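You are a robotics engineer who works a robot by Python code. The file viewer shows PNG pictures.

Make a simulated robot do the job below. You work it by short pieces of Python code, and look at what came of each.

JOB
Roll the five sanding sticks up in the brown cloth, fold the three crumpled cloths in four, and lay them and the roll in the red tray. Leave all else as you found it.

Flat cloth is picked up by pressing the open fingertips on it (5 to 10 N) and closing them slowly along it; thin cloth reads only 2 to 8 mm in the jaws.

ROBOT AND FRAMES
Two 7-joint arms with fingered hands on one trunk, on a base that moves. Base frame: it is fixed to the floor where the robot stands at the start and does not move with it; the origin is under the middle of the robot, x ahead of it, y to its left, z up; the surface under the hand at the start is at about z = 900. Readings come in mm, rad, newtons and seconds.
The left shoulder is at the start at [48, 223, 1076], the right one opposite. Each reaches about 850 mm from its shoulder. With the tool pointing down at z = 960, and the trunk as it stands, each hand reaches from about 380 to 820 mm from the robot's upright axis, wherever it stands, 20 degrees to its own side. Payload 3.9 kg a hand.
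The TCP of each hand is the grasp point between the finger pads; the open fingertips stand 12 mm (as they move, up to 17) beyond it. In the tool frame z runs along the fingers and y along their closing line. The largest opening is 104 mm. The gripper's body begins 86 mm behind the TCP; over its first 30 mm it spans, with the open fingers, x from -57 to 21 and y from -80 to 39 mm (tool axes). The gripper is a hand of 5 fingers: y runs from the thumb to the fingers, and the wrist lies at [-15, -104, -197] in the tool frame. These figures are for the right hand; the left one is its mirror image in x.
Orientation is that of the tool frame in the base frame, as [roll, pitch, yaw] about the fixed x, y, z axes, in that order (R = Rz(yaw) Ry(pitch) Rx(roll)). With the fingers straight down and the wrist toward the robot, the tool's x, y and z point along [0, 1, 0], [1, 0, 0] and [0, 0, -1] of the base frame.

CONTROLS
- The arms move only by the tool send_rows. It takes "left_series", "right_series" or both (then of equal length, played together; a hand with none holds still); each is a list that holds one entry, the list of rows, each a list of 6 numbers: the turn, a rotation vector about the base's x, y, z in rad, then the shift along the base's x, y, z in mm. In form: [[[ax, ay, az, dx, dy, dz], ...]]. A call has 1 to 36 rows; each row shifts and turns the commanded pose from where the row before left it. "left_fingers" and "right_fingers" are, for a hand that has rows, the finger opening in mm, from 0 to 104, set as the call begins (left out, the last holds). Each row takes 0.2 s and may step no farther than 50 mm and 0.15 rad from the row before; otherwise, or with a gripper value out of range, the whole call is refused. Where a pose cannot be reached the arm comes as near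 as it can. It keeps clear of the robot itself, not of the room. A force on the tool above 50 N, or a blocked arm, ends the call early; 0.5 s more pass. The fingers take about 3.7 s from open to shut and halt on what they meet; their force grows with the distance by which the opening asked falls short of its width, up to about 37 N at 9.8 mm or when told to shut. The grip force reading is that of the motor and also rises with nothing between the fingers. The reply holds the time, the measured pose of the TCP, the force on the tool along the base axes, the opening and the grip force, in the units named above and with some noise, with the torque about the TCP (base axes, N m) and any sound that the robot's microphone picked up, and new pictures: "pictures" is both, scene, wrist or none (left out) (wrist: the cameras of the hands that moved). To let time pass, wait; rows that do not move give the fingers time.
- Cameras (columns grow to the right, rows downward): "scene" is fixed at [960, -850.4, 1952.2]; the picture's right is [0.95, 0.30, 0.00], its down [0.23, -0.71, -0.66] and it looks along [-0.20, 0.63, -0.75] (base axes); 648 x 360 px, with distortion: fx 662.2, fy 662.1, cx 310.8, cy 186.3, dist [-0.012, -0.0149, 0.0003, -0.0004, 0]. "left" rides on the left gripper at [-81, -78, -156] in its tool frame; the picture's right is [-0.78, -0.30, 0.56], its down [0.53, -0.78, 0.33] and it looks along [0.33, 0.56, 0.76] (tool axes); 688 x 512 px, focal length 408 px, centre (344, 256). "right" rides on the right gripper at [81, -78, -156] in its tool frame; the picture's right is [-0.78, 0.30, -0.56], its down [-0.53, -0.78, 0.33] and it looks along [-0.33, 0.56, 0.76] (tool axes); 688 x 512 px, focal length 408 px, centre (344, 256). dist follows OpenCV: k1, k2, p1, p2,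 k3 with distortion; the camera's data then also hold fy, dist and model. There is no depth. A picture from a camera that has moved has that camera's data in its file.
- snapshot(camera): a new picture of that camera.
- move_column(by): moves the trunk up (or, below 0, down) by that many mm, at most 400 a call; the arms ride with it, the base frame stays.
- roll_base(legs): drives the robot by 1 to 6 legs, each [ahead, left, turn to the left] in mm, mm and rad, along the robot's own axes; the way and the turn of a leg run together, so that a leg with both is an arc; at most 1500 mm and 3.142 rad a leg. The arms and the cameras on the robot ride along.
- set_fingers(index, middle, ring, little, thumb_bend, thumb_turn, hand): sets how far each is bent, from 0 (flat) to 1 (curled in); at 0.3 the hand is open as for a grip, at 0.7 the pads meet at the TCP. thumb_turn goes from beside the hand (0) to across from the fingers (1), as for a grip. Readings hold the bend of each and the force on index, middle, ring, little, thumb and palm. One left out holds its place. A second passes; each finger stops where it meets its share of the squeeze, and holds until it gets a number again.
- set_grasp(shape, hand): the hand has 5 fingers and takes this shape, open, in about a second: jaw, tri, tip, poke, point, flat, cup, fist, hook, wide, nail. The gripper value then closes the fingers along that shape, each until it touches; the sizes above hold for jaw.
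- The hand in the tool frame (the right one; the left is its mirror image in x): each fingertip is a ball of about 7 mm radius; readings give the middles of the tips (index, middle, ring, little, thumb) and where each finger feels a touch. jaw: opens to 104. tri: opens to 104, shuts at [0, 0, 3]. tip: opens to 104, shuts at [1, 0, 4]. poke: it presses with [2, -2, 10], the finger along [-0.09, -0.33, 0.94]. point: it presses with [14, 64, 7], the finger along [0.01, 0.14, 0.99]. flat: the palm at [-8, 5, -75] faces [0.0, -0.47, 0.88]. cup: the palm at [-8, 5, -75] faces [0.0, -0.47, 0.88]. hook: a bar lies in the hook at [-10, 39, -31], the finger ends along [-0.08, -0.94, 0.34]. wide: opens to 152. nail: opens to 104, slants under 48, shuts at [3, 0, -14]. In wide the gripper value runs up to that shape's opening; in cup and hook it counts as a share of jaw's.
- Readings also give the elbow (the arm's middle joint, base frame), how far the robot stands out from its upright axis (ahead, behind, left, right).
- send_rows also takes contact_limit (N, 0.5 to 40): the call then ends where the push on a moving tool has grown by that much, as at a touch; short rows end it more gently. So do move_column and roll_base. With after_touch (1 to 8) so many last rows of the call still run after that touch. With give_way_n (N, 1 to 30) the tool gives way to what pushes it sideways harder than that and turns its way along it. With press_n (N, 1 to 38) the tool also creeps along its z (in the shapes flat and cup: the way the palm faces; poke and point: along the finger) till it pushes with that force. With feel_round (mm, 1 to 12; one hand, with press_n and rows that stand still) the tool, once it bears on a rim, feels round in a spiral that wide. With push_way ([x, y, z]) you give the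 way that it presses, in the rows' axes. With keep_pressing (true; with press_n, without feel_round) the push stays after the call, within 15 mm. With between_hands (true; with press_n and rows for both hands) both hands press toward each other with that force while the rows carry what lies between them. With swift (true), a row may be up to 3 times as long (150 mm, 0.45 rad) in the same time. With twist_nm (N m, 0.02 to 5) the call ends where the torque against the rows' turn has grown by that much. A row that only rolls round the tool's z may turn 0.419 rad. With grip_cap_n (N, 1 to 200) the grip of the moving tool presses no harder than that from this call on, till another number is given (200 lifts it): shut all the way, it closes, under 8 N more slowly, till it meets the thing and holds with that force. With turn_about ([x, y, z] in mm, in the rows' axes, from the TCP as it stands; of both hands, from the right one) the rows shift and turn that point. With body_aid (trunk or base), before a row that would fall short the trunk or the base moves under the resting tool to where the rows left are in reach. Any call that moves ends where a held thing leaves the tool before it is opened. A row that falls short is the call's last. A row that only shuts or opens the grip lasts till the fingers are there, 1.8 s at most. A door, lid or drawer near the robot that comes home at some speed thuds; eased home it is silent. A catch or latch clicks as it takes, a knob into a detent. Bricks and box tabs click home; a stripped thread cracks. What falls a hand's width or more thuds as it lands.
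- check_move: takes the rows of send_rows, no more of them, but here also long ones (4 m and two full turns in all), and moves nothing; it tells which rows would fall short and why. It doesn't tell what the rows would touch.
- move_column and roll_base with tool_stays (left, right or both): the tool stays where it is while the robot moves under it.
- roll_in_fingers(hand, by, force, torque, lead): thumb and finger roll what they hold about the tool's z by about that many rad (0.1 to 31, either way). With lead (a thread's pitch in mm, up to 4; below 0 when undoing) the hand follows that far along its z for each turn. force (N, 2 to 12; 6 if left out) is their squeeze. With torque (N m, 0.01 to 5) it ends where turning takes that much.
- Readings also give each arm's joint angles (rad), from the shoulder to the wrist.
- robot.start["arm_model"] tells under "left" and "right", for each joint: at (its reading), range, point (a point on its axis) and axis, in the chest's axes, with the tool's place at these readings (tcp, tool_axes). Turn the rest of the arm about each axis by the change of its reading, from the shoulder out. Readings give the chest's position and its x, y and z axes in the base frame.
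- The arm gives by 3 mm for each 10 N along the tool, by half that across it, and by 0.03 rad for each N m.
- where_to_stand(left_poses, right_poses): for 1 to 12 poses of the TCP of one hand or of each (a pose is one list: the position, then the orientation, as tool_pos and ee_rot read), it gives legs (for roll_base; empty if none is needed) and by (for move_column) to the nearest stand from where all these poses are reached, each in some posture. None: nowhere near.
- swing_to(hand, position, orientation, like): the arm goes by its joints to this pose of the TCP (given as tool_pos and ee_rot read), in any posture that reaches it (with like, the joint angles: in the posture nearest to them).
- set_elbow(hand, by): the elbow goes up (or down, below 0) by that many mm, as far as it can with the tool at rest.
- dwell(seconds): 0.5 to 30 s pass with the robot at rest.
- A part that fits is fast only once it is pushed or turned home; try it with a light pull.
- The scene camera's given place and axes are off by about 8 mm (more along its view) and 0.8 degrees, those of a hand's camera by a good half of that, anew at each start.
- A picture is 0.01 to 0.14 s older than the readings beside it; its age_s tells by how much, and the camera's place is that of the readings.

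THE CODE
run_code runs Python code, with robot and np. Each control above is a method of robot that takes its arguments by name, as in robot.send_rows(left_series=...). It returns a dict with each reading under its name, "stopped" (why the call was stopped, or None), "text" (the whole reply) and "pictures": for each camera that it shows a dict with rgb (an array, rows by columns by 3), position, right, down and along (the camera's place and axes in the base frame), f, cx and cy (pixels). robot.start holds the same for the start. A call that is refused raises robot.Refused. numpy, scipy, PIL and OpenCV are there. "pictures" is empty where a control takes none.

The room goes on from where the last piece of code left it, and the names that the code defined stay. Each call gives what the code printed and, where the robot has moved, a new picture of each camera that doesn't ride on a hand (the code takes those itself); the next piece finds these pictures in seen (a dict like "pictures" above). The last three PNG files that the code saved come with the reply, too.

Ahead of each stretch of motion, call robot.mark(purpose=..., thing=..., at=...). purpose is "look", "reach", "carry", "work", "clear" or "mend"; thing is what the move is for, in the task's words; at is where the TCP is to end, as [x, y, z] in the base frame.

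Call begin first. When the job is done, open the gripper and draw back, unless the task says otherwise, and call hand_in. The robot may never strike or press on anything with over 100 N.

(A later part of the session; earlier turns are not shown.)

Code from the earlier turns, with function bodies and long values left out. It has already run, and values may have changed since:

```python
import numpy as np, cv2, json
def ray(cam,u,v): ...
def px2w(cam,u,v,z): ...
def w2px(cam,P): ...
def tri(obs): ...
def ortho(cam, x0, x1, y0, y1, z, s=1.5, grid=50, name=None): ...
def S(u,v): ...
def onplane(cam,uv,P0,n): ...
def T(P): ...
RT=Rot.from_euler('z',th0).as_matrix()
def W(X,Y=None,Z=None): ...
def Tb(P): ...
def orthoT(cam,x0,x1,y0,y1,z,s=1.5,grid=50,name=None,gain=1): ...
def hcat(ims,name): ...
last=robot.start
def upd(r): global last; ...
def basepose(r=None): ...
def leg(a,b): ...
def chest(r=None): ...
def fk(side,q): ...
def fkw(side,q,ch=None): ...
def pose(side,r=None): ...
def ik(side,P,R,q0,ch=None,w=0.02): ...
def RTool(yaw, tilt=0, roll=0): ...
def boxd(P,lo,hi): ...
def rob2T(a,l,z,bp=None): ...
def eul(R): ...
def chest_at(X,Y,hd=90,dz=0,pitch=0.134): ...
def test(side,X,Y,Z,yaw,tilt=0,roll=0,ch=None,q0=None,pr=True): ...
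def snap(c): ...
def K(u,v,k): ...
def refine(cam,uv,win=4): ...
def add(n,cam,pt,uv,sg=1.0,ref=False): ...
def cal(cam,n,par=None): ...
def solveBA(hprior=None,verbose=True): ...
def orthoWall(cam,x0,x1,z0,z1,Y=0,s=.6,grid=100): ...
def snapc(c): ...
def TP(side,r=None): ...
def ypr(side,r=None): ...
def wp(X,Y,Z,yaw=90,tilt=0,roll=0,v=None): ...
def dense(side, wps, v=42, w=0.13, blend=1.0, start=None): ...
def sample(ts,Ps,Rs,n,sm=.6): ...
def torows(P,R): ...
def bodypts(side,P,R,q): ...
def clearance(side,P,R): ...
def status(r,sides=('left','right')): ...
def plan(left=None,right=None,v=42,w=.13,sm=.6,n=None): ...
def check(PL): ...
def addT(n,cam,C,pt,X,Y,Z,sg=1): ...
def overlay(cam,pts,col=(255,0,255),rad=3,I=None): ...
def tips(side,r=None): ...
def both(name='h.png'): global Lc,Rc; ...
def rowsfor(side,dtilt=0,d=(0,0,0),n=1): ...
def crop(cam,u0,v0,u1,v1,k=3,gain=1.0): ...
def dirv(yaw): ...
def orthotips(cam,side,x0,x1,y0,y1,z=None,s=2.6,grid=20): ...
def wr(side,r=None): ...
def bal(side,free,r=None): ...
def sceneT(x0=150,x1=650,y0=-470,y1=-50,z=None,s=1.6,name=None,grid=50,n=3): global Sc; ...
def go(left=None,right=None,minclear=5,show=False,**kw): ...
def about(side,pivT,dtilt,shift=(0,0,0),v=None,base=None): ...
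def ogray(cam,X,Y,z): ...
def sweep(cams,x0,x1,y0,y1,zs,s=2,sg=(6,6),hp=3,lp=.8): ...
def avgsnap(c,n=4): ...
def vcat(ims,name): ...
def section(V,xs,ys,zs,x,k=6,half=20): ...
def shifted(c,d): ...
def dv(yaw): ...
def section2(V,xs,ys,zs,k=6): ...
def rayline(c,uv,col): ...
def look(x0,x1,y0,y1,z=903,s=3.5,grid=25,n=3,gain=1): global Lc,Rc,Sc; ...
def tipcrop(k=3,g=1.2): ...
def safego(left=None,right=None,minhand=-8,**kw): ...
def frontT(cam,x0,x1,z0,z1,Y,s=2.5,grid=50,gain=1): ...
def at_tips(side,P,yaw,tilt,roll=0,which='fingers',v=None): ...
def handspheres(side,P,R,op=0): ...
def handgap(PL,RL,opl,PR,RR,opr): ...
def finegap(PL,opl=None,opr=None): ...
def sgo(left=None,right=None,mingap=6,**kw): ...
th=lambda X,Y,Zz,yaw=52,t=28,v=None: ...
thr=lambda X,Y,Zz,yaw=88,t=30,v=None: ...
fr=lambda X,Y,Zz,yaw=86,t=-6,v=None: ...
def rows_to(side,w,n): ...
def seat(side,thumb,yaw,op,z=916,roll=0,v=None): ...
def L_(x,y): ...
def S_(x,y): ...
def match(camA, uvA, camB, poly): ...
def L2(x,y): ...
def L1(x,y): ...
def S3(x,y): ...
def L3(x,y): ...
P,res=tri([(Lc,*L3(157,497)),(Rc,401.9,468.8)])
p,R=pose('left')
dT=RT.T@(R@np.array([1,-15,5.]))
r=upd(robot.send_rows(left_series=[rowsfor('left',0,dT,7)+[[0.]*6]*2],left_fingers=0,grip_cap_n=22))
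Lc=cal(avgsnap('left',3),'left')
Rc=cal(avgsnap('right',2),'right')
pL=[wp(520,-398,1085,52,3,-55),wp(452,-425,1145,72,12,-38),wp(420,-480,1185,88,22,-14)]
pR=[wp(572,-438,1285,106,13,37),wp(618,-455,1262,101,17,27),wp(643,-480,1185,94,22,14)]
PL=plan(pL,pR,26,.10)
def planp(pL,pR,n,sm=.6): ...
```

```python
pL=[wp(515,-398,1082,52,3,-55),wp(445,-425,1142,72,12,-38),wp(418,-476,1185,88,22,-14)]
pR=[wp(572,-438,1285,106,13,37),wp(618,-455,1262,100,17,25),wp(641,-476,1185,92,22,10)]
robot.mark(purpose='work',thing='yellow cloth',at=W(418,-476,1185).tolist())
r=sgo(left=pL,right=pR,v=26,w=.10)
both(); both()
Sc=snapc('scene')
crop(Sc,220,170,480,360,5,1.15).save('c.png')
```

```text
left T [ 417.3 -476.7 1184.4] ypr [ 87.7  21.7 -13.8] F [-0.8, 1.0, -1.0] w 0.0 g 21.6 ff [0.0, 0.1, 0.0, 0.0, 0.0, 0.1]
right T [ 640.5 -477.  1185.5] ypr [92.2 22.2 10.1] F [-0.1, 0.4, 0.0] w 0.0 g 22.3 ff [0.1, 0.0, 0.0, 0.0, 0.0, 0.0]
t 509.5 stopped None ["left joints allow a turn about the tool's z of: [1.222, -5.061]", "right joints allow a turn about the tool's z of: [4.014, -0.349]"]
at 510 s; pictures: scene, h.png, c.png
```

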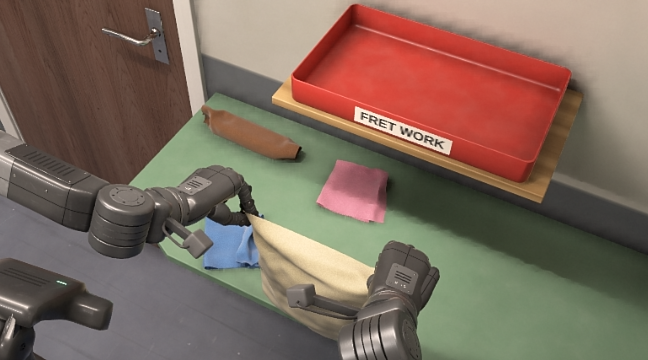

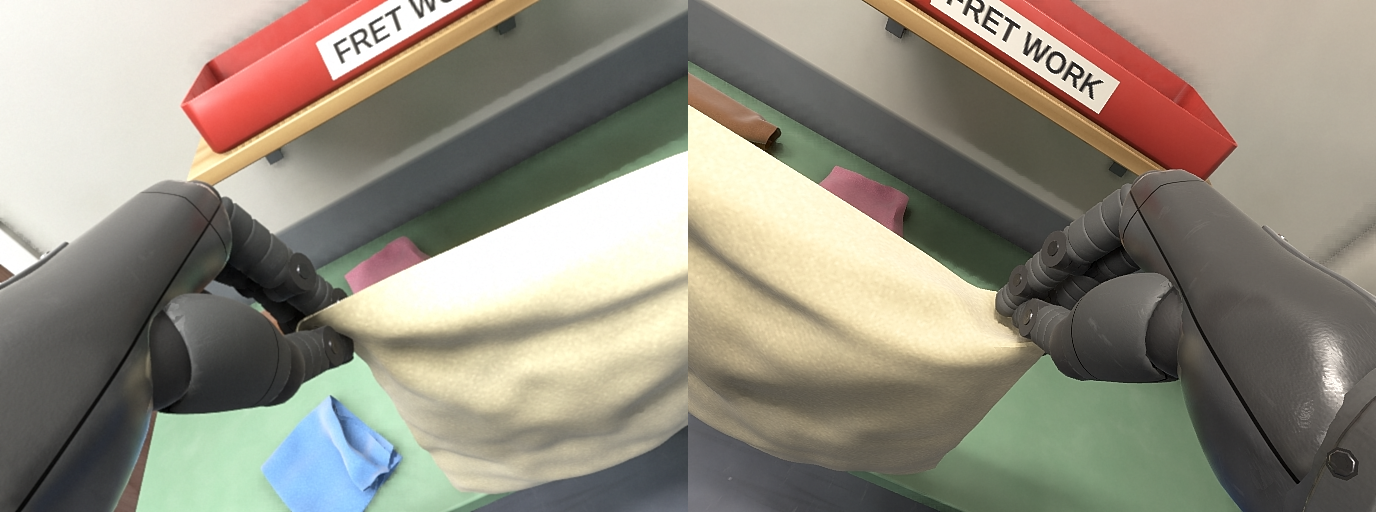

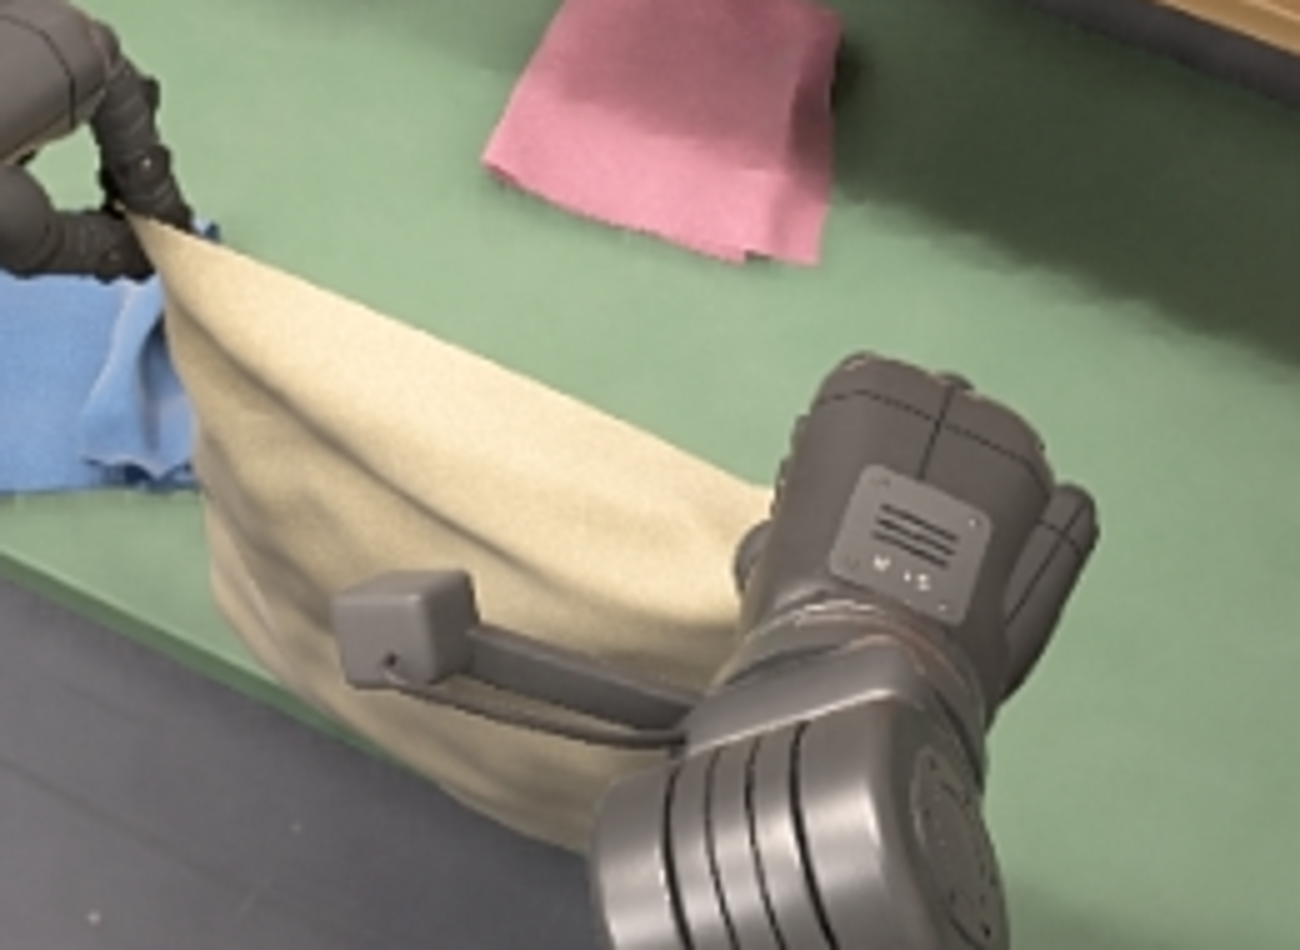

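```python
XL,XR=415,640
seq=[(-520,1160,20),(-520,1070,10),(-497,990,0),(-468,945,0),(-420,934,4),(-225,934,10)]
for ry,rr in [(92,6),(86,4),(82,0)]:
    pL=[wp(XL,Y,Z_,88,t,-10) for Y,Z_,t in seq]; pR=[wp(XR,Y,Z_,ry if i<3 else 90,t,rr if i<3 else 6) for i,(Y,Z_,t) in enumerate(seq)]
    print(ry,rr); go(left=pL,right=pR,dry=True)
print(Tb(np.array(last['right_elbow'])))
Lc=cal(avgsnap('left',3),'left'); Rc=cal(avgsnap('right',3),'right'); LcT4=Lc; RcT4=Rc
hcat([crop(Lc,280,250,440,400,5,0.8),crop(Rc,240,250,400,400,5,0.9)],'c.png')
```

```text
92 6
left rows 15 near {} ikerr 0.0 q [ 2.07  0.02 -2.11  1.2  -1.84  0.77 -1.68]
right rows 15 near {'can': (12, 'elbow', 5), 'wallbox': (16, 'elbow', 5)} ikerr 0.0 q [ 1.94  0.9  -1.84  1.46 -1.86  0.77 -2.39]
hands apart (48, 'cam', 'cam', 7)
every row is in reach
left fingertips at the last pose, as now bent (base frame): [[749.0, -47.0, 932.0], [729.0, -45.0, 931.0], [700.0, -56.0, 992.0], [687.0, -55.0, 996.0], [739.0, -51.0, 931.0]]
right fingertips at the last pose, as now bent (base frame): [[948.0, -82.0, 931.0], [967.0, -96.0, 930.0], [987.0, -112.0, 995.0], [999.0, -117.0, 999.0], [957.0, -87.0, 935.0]]
86 4
left rows 15 near {} ikerr 0.0 q [ 2.07  0.02 -2.11  1.2  -1.84  0.77 -1.68]
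right rows 15 near {'can': (28, 'elbow', 6), 'wallbox': (18, 'elbow', 5)} ikerr 0.0 q [ 1.94  0.9  -1.84  1.46 -1.86  0.77 -2.39]
hands apart (36, 'cam', 'cam', 3)
every row is in reach
left fingertips at the last pose, as now bent (base frame): [[749.0, -47.0, 932.0], [729.0, -45.0, 931.0], [700.0, -56.0, 992.0], [687.0, -55.0, 996.0], [739.0, -51.0, 931.0]]
right fingertips at the last pose, as now bent (base frame): [[948.0, -82.0, 931.0], [967.0, -96.0, 930.0], [987.0, -111.0, 995.0], [999.0, -116.0, 999.0], [957.0, -86.0, 935.0]]
82 0
left rows 16 near {} ikerr 0.0 q [ 2.07  0.02 -2.11  1.2  -1.84  0.77 -1.68]
right rows 16 near {'can': (34, 'elbow', 9), 'wallbox': (21, 'elbow', 9)} ikerr 0.0 q [ 1.94  0.9  -1.85  1.46 -1.85  0.77 -2.39]
hands apart (18, 'cam', 'cam', 4)
every row is in reach
left fingertips at the last pose, as now bent (base frame): [[749.0, -47.0, 932.0], [730.0, -45.0, 931.0], [700.0, -56.0, 993.0], [687.0, -55.0, 996.0], [739.0, -50.0, 931.0]]
right fingertips at the last pose, as now bent (base frame): [[948.0, -82.0, 931.0], [967.0, -96.0, 930.0], [987.0, -111.0, 995.0], [999.0, -116.0, 999.0], [957.0, -86.0, 935.0]]
[ 881.59957277 -792.95003833 1139.        ]
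at 510 s; pictures: scene, c.png
```

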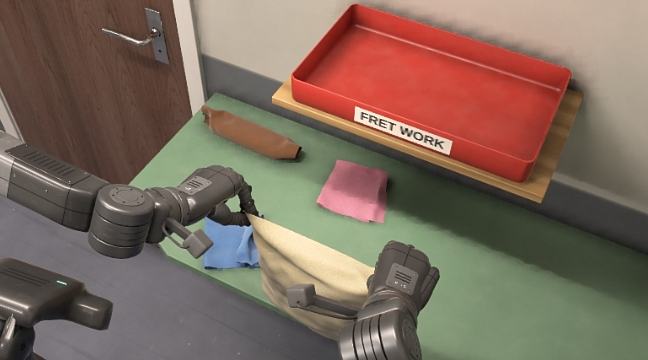

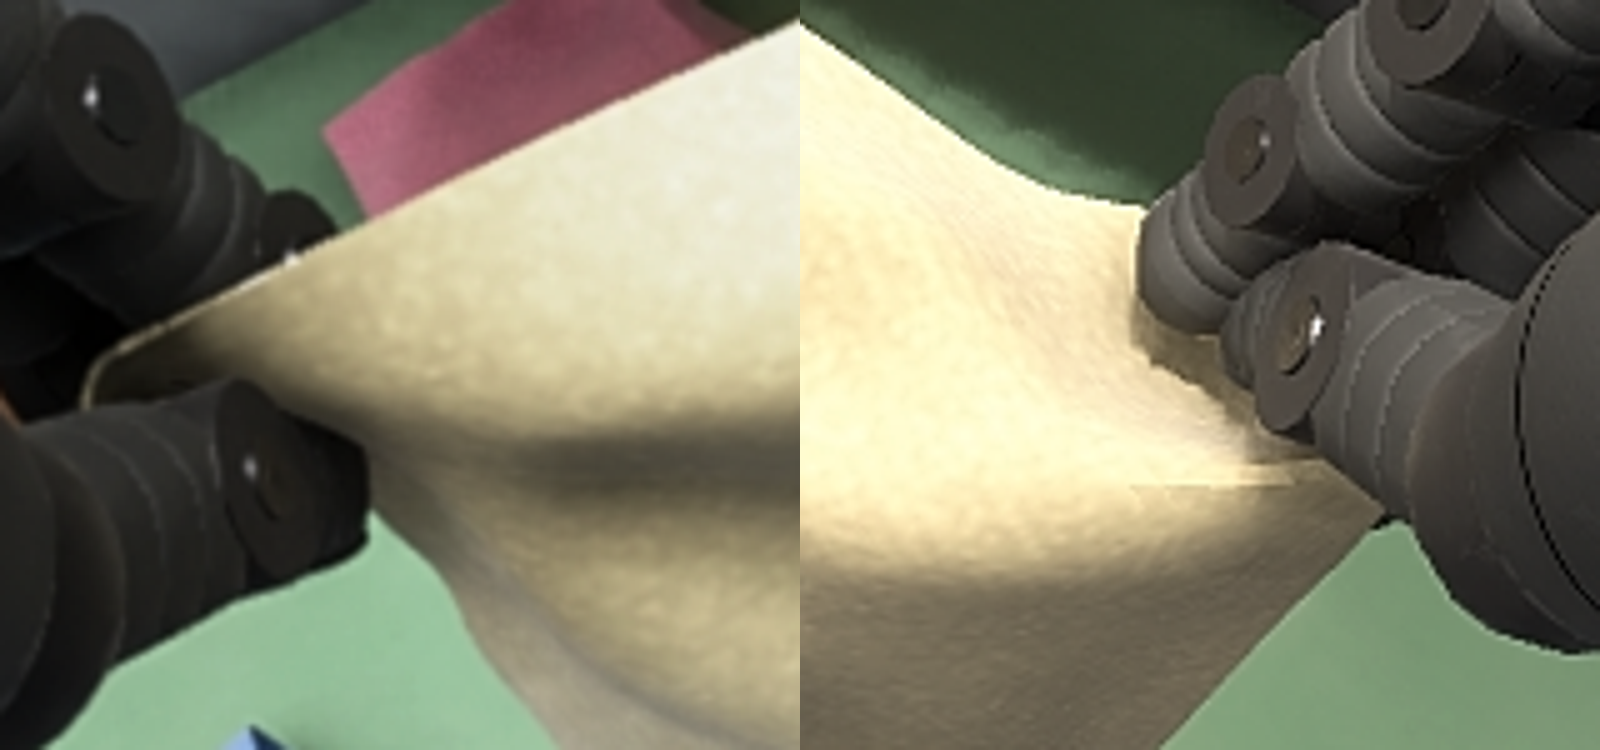

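```python
seq=[(385,-518,1160,20),(375,-518,1070,8),(390,-497,990,0),(408,-468,945,0),(413,-420,934,4),(413,-228,934,10)]
pL=[wp(X,Y,Z_,88,t,-10) for X,Y,Z_,t in seq]; pR=[wp(X+227,Y,Z_,88 if i<3 else 90,t,5 if i<3 else 7) for i,(X,Y,Z_,t) in enumerate(seq)]
go(left=pL,right=pR,dry=True)
PL=plan(pL[:3],pR[:3],26,.10); print([round(float(np.linalg.norm(a-b))) for a,b in zip(PL['left'][0],PL['right'][0])])
```

```text
left rows 15 near {} ikerr 0.0 q [ 2.07  0.04 -2.1   1.22 -1.86  0.78 -1.67]
right rows 15 near {'can': (33, 'elbow', 8), 'wallbox': (21, 'elbow', 8)} ikerr 0.0 q [ 1.94  0.92 -1.84  1.47 -1.84  0.76 -2.39]
hands apart (45, 'cam', 'cam', 3)
every row is in reach
left fingertips at the last pose, as now bent (base frame): [[747.0, -50.0, 932.0], [727.0, -48.0, 931.0], [698.0, -59.0, 992.0], [685.0, -58.0, 996.0], [736.0, -53.0, 931.0]]
right fingertips at the last pose, as now bent (base frame): [[947.0, -85.0, 932.0], [966.0, -99.0, 930.0], [987.0, -115.0, 995.0], [999.0, -120.0, 998.0], [956.0, -90.0, 935.0]]
[223, 223, 224, 226, 227, 227, 227, 227, 227, 227, 227, 227, 227]
at 510 s; pictures: scene
```

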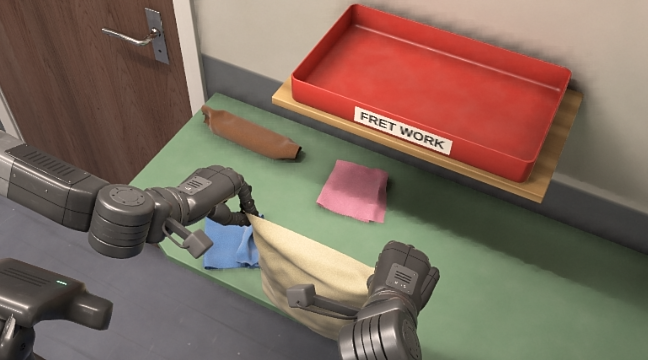

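```python
seq=[(385,-518,1160,20),(375,-518,1070,8),(390,-497,990,0),(408,-468,945,0),(414,-420,934,4),(414,-380,934,5)]
pL=[wp(X,Y,Z_,88,t,-10) for X,Y,Z_,t in seq]; pR=[wp(X+227,Y,Z_,88 if i<3 else 90,t,5 if i<3 else 7) for i,(X,Y,Z_,t) in enumerate(seq)]
robot.mark(purpose='work',thing='yellow cloth',at=W(414,-228,934).tolist())
r=sgo(left=pL,right=pR,v=26,w=.10)
both(); both()
sceneT(330,730,-560,-250,s=3,name='s.png',grid=25);
```

```text
left T [ 413.7 -379.1  934.5] ypr [88.1  5.1 -9.8] F [-0.6, 0.6, -0.6] w 0.0 g 22.0 ff [0.2, 0.0, 0.0, 0.0, 0.0, 0.0]
right T [ 640.9 -379.4  933.5] ypr [89.6  4.9  7.1] F [0.1, -0.1, 0.0] w 0.0 g 22.3 ff [0.0, 0.1, 0.1, 0.0, 0.0, 0.0]
t 513.7 stopped None ["left joints allow a turn about the tool's z of: [0.873, -5.585]", "right joints allow a turn about the tool's z of: [5.585, -0.349]"]
at 515 s; pictures: scene, h.png, s.png
```

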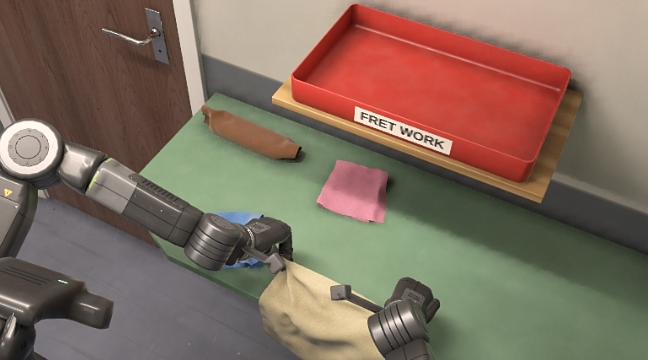

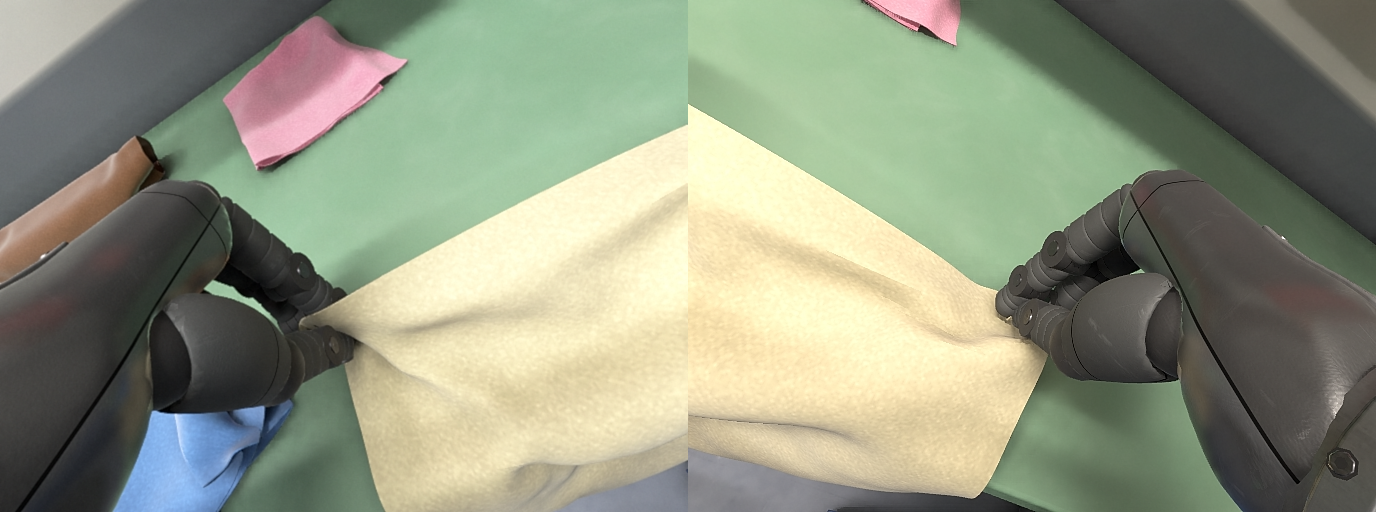

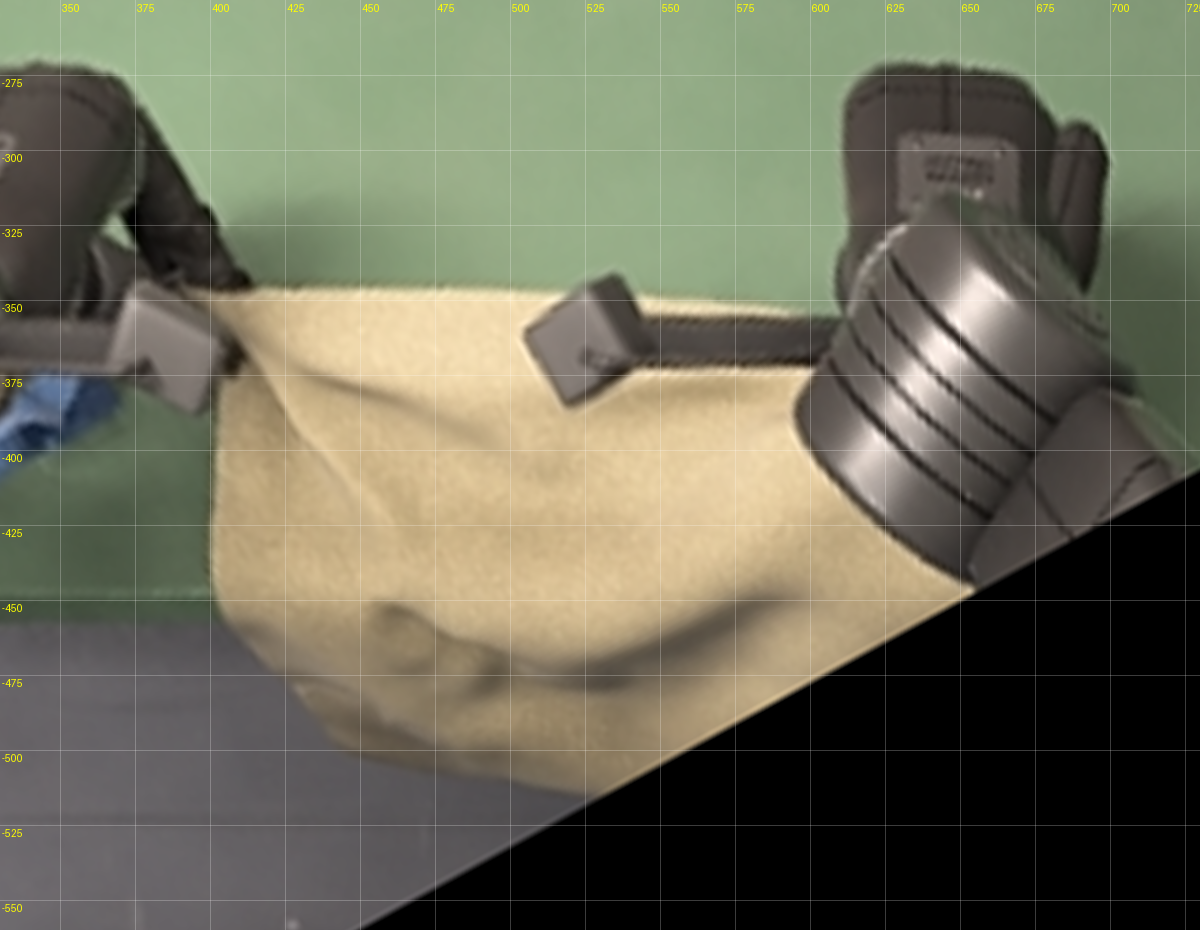

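```python
r=sgo(left=[wp(414,-222,934,88,10,-10)],right=[wp(641,-222,934,90,10,7)],v=18,w=.10)
both(); both()
sceneT(330,730,-520,-170,s=3,name='s.png',grid=25);
```

```text
left T [ 414.5 -221.7  933.1] ypr [ 87.9  10.1 -10.2] F [-1.0, 0.7, -0.8] w 0.0 g 21.9 ff [0.0, 0.0, 0.0, 0.0, 0.0, 0.0]
right T [ 640.6 -221.3  933.7] ypr [90.4 10.   6.8] F [-0.3, -0.1, 0.0] w 0.0 g 22.2 ff [0.1, 0.0, 0.1, 0.0, 0.0, 0.1]
t 518.1 stopped None ["left joints allow a turn about the tool's z of: [0.698, -1.047]", "right joints allow a turn about the tool's z of: [2.094, -0.175]"]
at 518 s; pictures: scene, h.png, s.png
```

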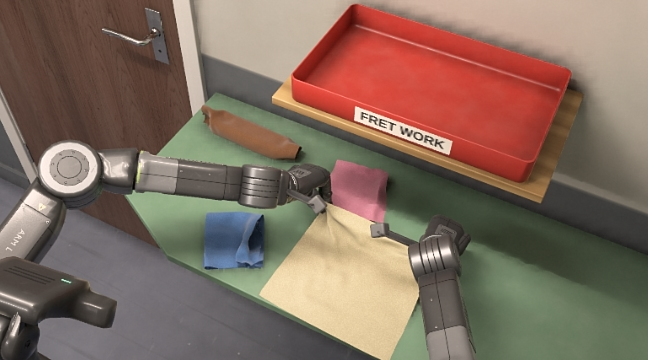

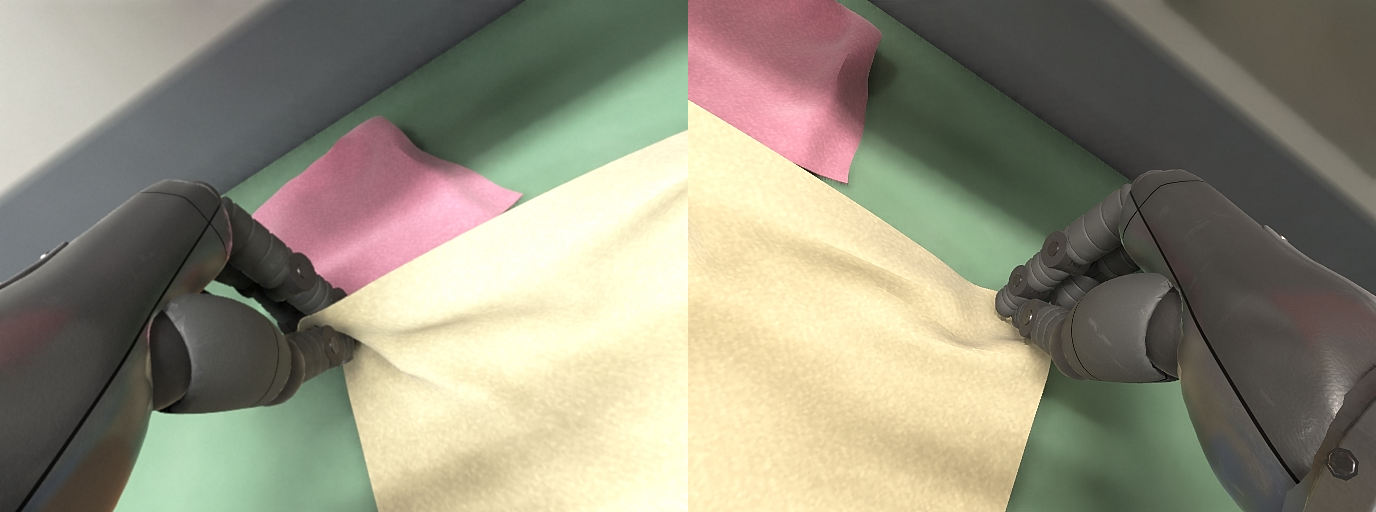

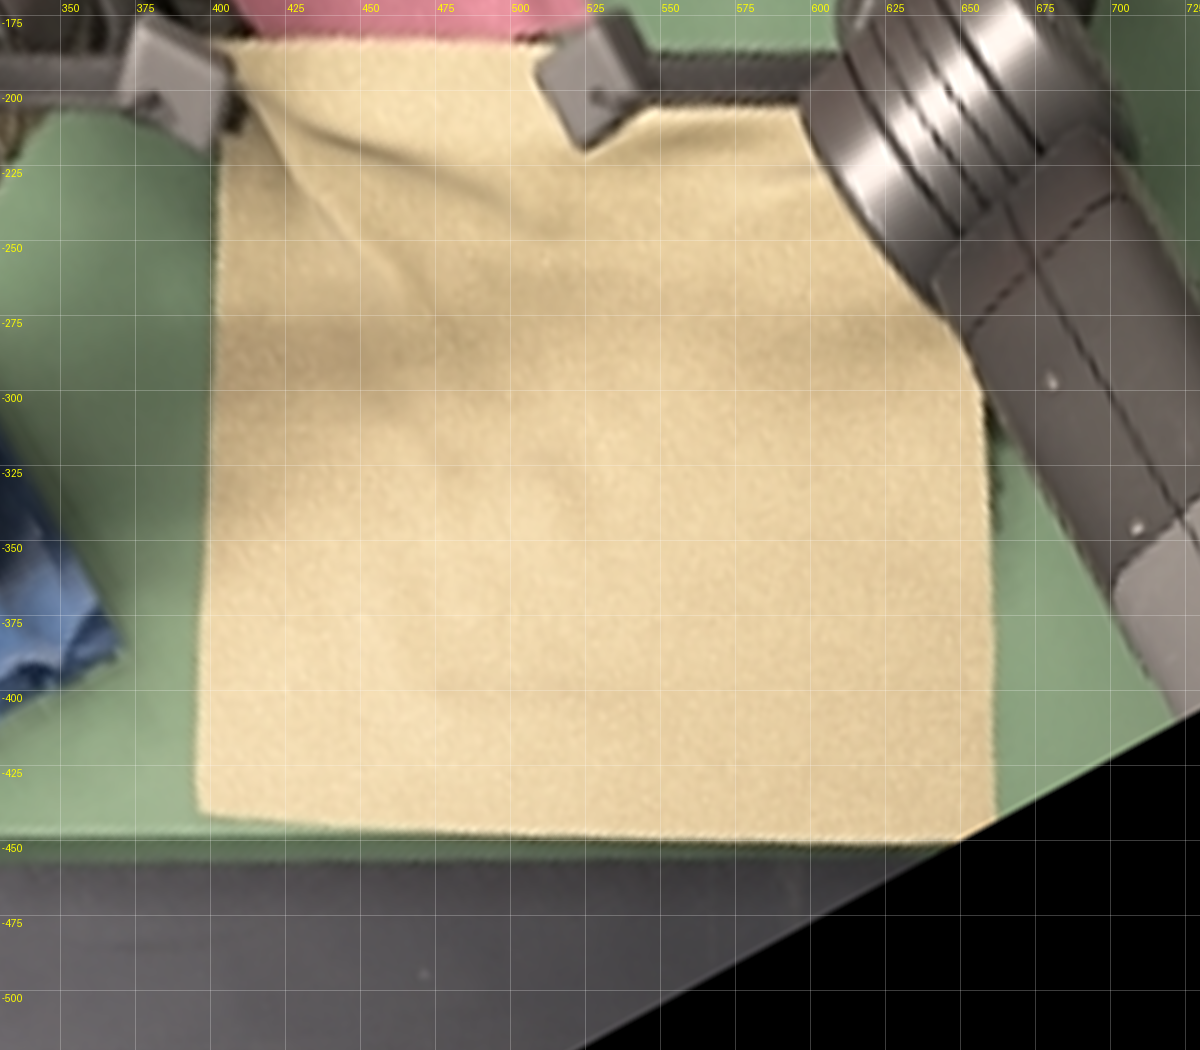

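```python
def arc(Y0,Y1):
    base=[(-218,950,8),(-250,978,4),(-305,992,-2),(-355,979,-8),(-390,952,-13),(-401,934,-16)]
    return [(Y0+(Y+212)/(-401+212)*(Y1-Y0),Z_,t) for Y,Z_,t in base]
pL=[wp(414,Y,Z_,88,t,-10) for Y,Z_,t in arc(-222,-413)]; pR=[wp(642,Y,Z_,90,t,7) for Y,Z_,t in arc(-222,-431)]
go(left=pL,right=pR,dry=True)
r=sgo(left=pL,right=pR,v=20,w=.10)
look(360,700,-480,-280,z=905,s=3.4)
sceneT(330,730,-520,-250,s=3,name='s.png',grid=25);
```

```text
left rows 9 near {} ikerr 0.0 q [ 2.13  0.18 -1.86  1.64 -1.52  1.14 -1.63]
right rows 9 near {} ikerr 0.0 q [ 2.17  1.21 -1.89  1.94 -1.55  1.28 -2.35]
hands apart (53, 'cam', 'cam', 6)
every row is in reach
left fingertips at the last pose, as now bent (base frame): [[712.0, -233.0, 930.0], [693.0, -233.0, 930.0], [669.0, -216.0, 993.0], [657.0, -213.0, 997.0], [702.0, -237.0, 932.0]]
right fingertips at the last pose, as now bent (base frame): [[911.0, -288.0, 930.0], [930.0, -301.0, 933.0], [957.0, -288.0, 996.0], [969.0, -291.0, 1000.0], [921.0, -291.0, 934.0]]
left T [ 413.9 -413.7  934.2] ypr [ 88.1 -16.   -9.8] F [-0.2, 0.6, -0.2] w 0.0 g 22.0 ff [0.0, 0.1, 0.1, 0.0, 0.0, 0.1]
right T [ 642.2 -431.6  934.3] ypr [ 89.9 -16.    6.8] F [-0.5, 0.4, 0.3] w 0.0 g 22.2 ff [0.0, 0.1, 0.0, 0.0, 0.0, 0.0]
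t 521.7 stopped None ["left joints allow a turn about the tool's z of: [1.047, -1.571]", "right joints allow a turn about the tool's z of: [2.443, -0.349]"]
at 522 s; pictures: scene, h.png, o.png, s.png
```

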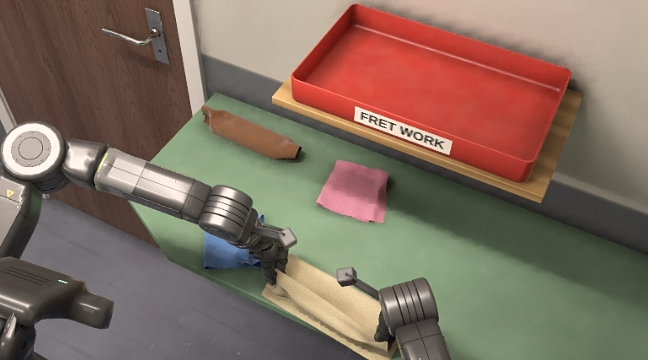

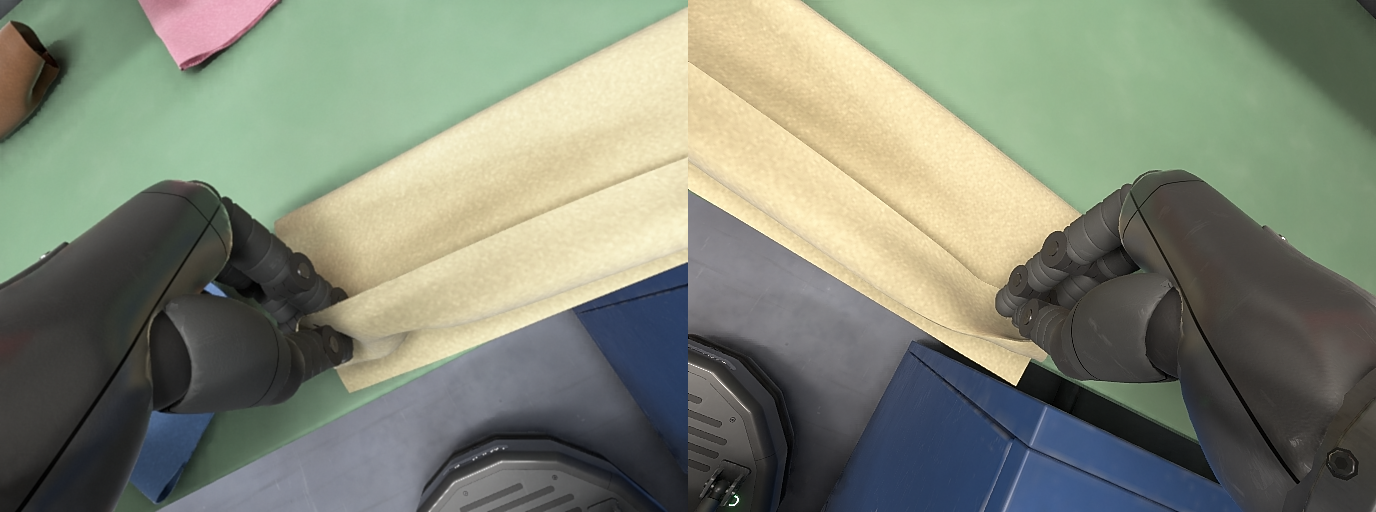

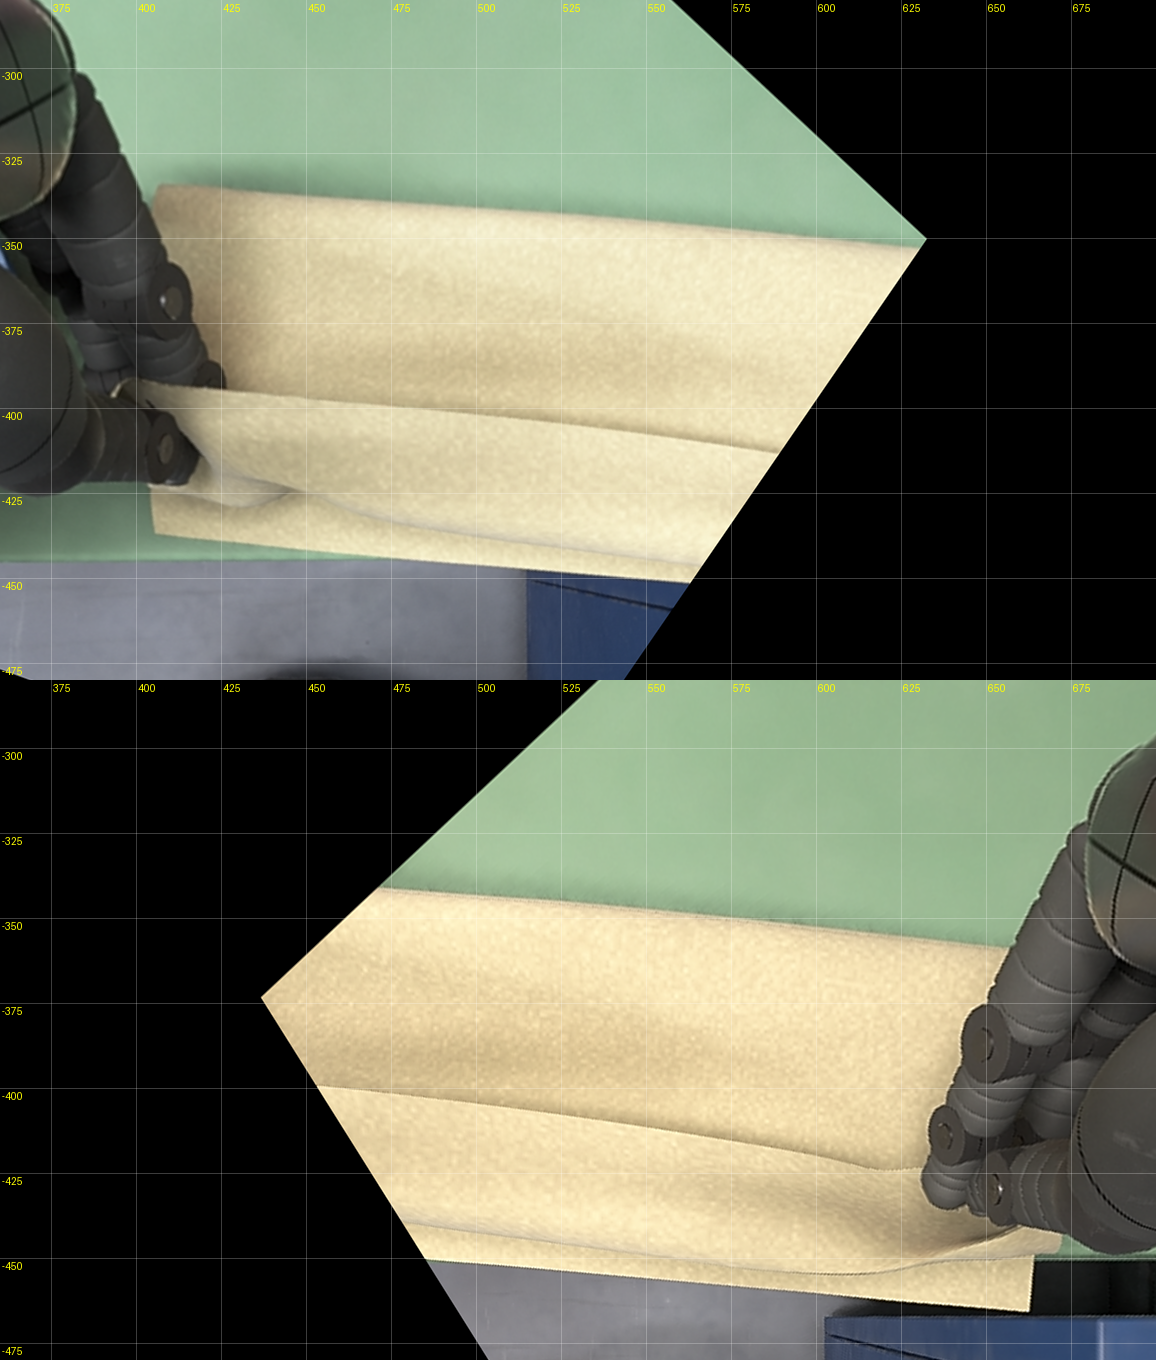

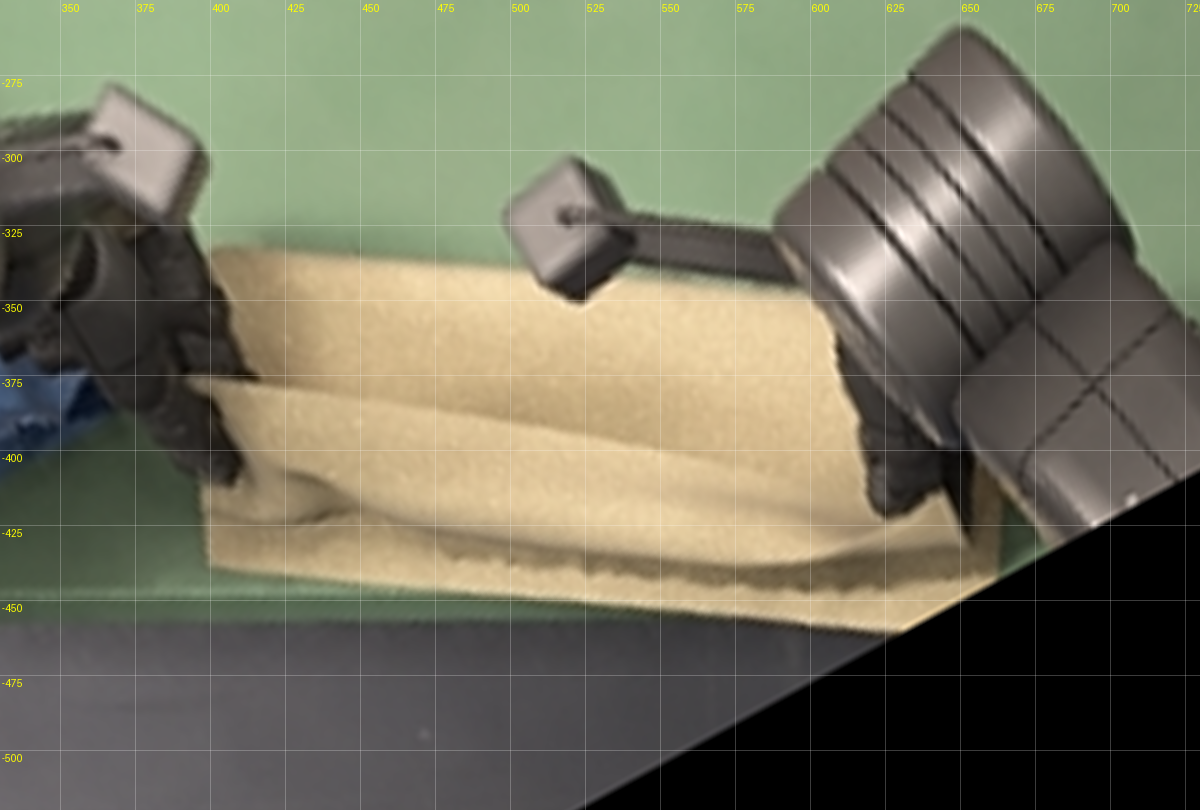

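```python
pL=[wp(414,-380,955,88,-12,-10),wp(414,-335,985,88,-5,-10),wp(414,-312,985,88,-3,-10),wp(414,-326,984,88,-5,-10),wp(414,-362,949,88,-13,-10),wp(414,-393,921,88,-20,-10)]
pR=[wp(642,-408,957,90,-12,7),wp(642,-366,990,90,-5,7),wp(642,-343,990,90,-3,7),wp(642,-358,989,90,-5,7),wp(642,-397,951,90,-13,7),wp(642,-429,921,90,-20,7)]
go(left=pL,right=pR,dry=True)
robot.mark(purpose='mend',thing='yellow cloth',at=W(414,-393,921).tolist())
r=sgo(left=pL,right=pR,v=18,w=.10)
look(360,700,-480,-280,z=905,s=3.4)
sceneT(330,730,-520,-250,s=3,name='s.png',grid=25);
```

```text
left rows 8 near {} ikerr 0.0 q [ 2.04  0.16 -1.84  1.5  -1.47  1.17 -1.76]
right rows 8 near {} ikerr 0.0 q [ 2.11  1.16 -1.89  1.88 -1.52  1.29 -2.38]
hands apart (53, 'cam', 'cam', 0)
every row is in reach
left fingertips at the last pose, as now bent (base frame): [[716.0, -213.0, 917.0], [697.0, -213.0, 917.0], [674.0, -191.0, 979.0], [662.0, -188.0, 983.0], [706.0, -217.0, 919.0]]
right fingertips at the last pose, as now bent (base frame): [[911.0, -286.0, 916.0], [931.0, -299.0, 920.0], [959.0, -281.0, 981.0], [971.0, -284.0, 985.0], [921.0, -287.0, 920.0]]
left T [ 414.5 -392.2  921.9] ypr [ 88.  -19.8 -10. ] F [0.2, 0.2, -0.4] w 0.0 g 21.4 ff [0.1, 0.0, 0.0, 0.1, 0.0, 0.0]
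right T [ 641.5 -428.7  921.7] ypr [ 89.8 -20.1   7. ] F [-0.8, 0.5, -0.1] w 0.0 g 21.7 ff [0.0, 0.1, 0.0, 0.0, 0.0, 0.0]
t 525.2 stopped None ["left joints allow a turn about the tool's z of: [0.873, -1.396]", "right joints allow a turn about the tool's z of: [2.269, -0.349]"]
at 525 s; pictures: scene, h.png, o.png, s.png
```

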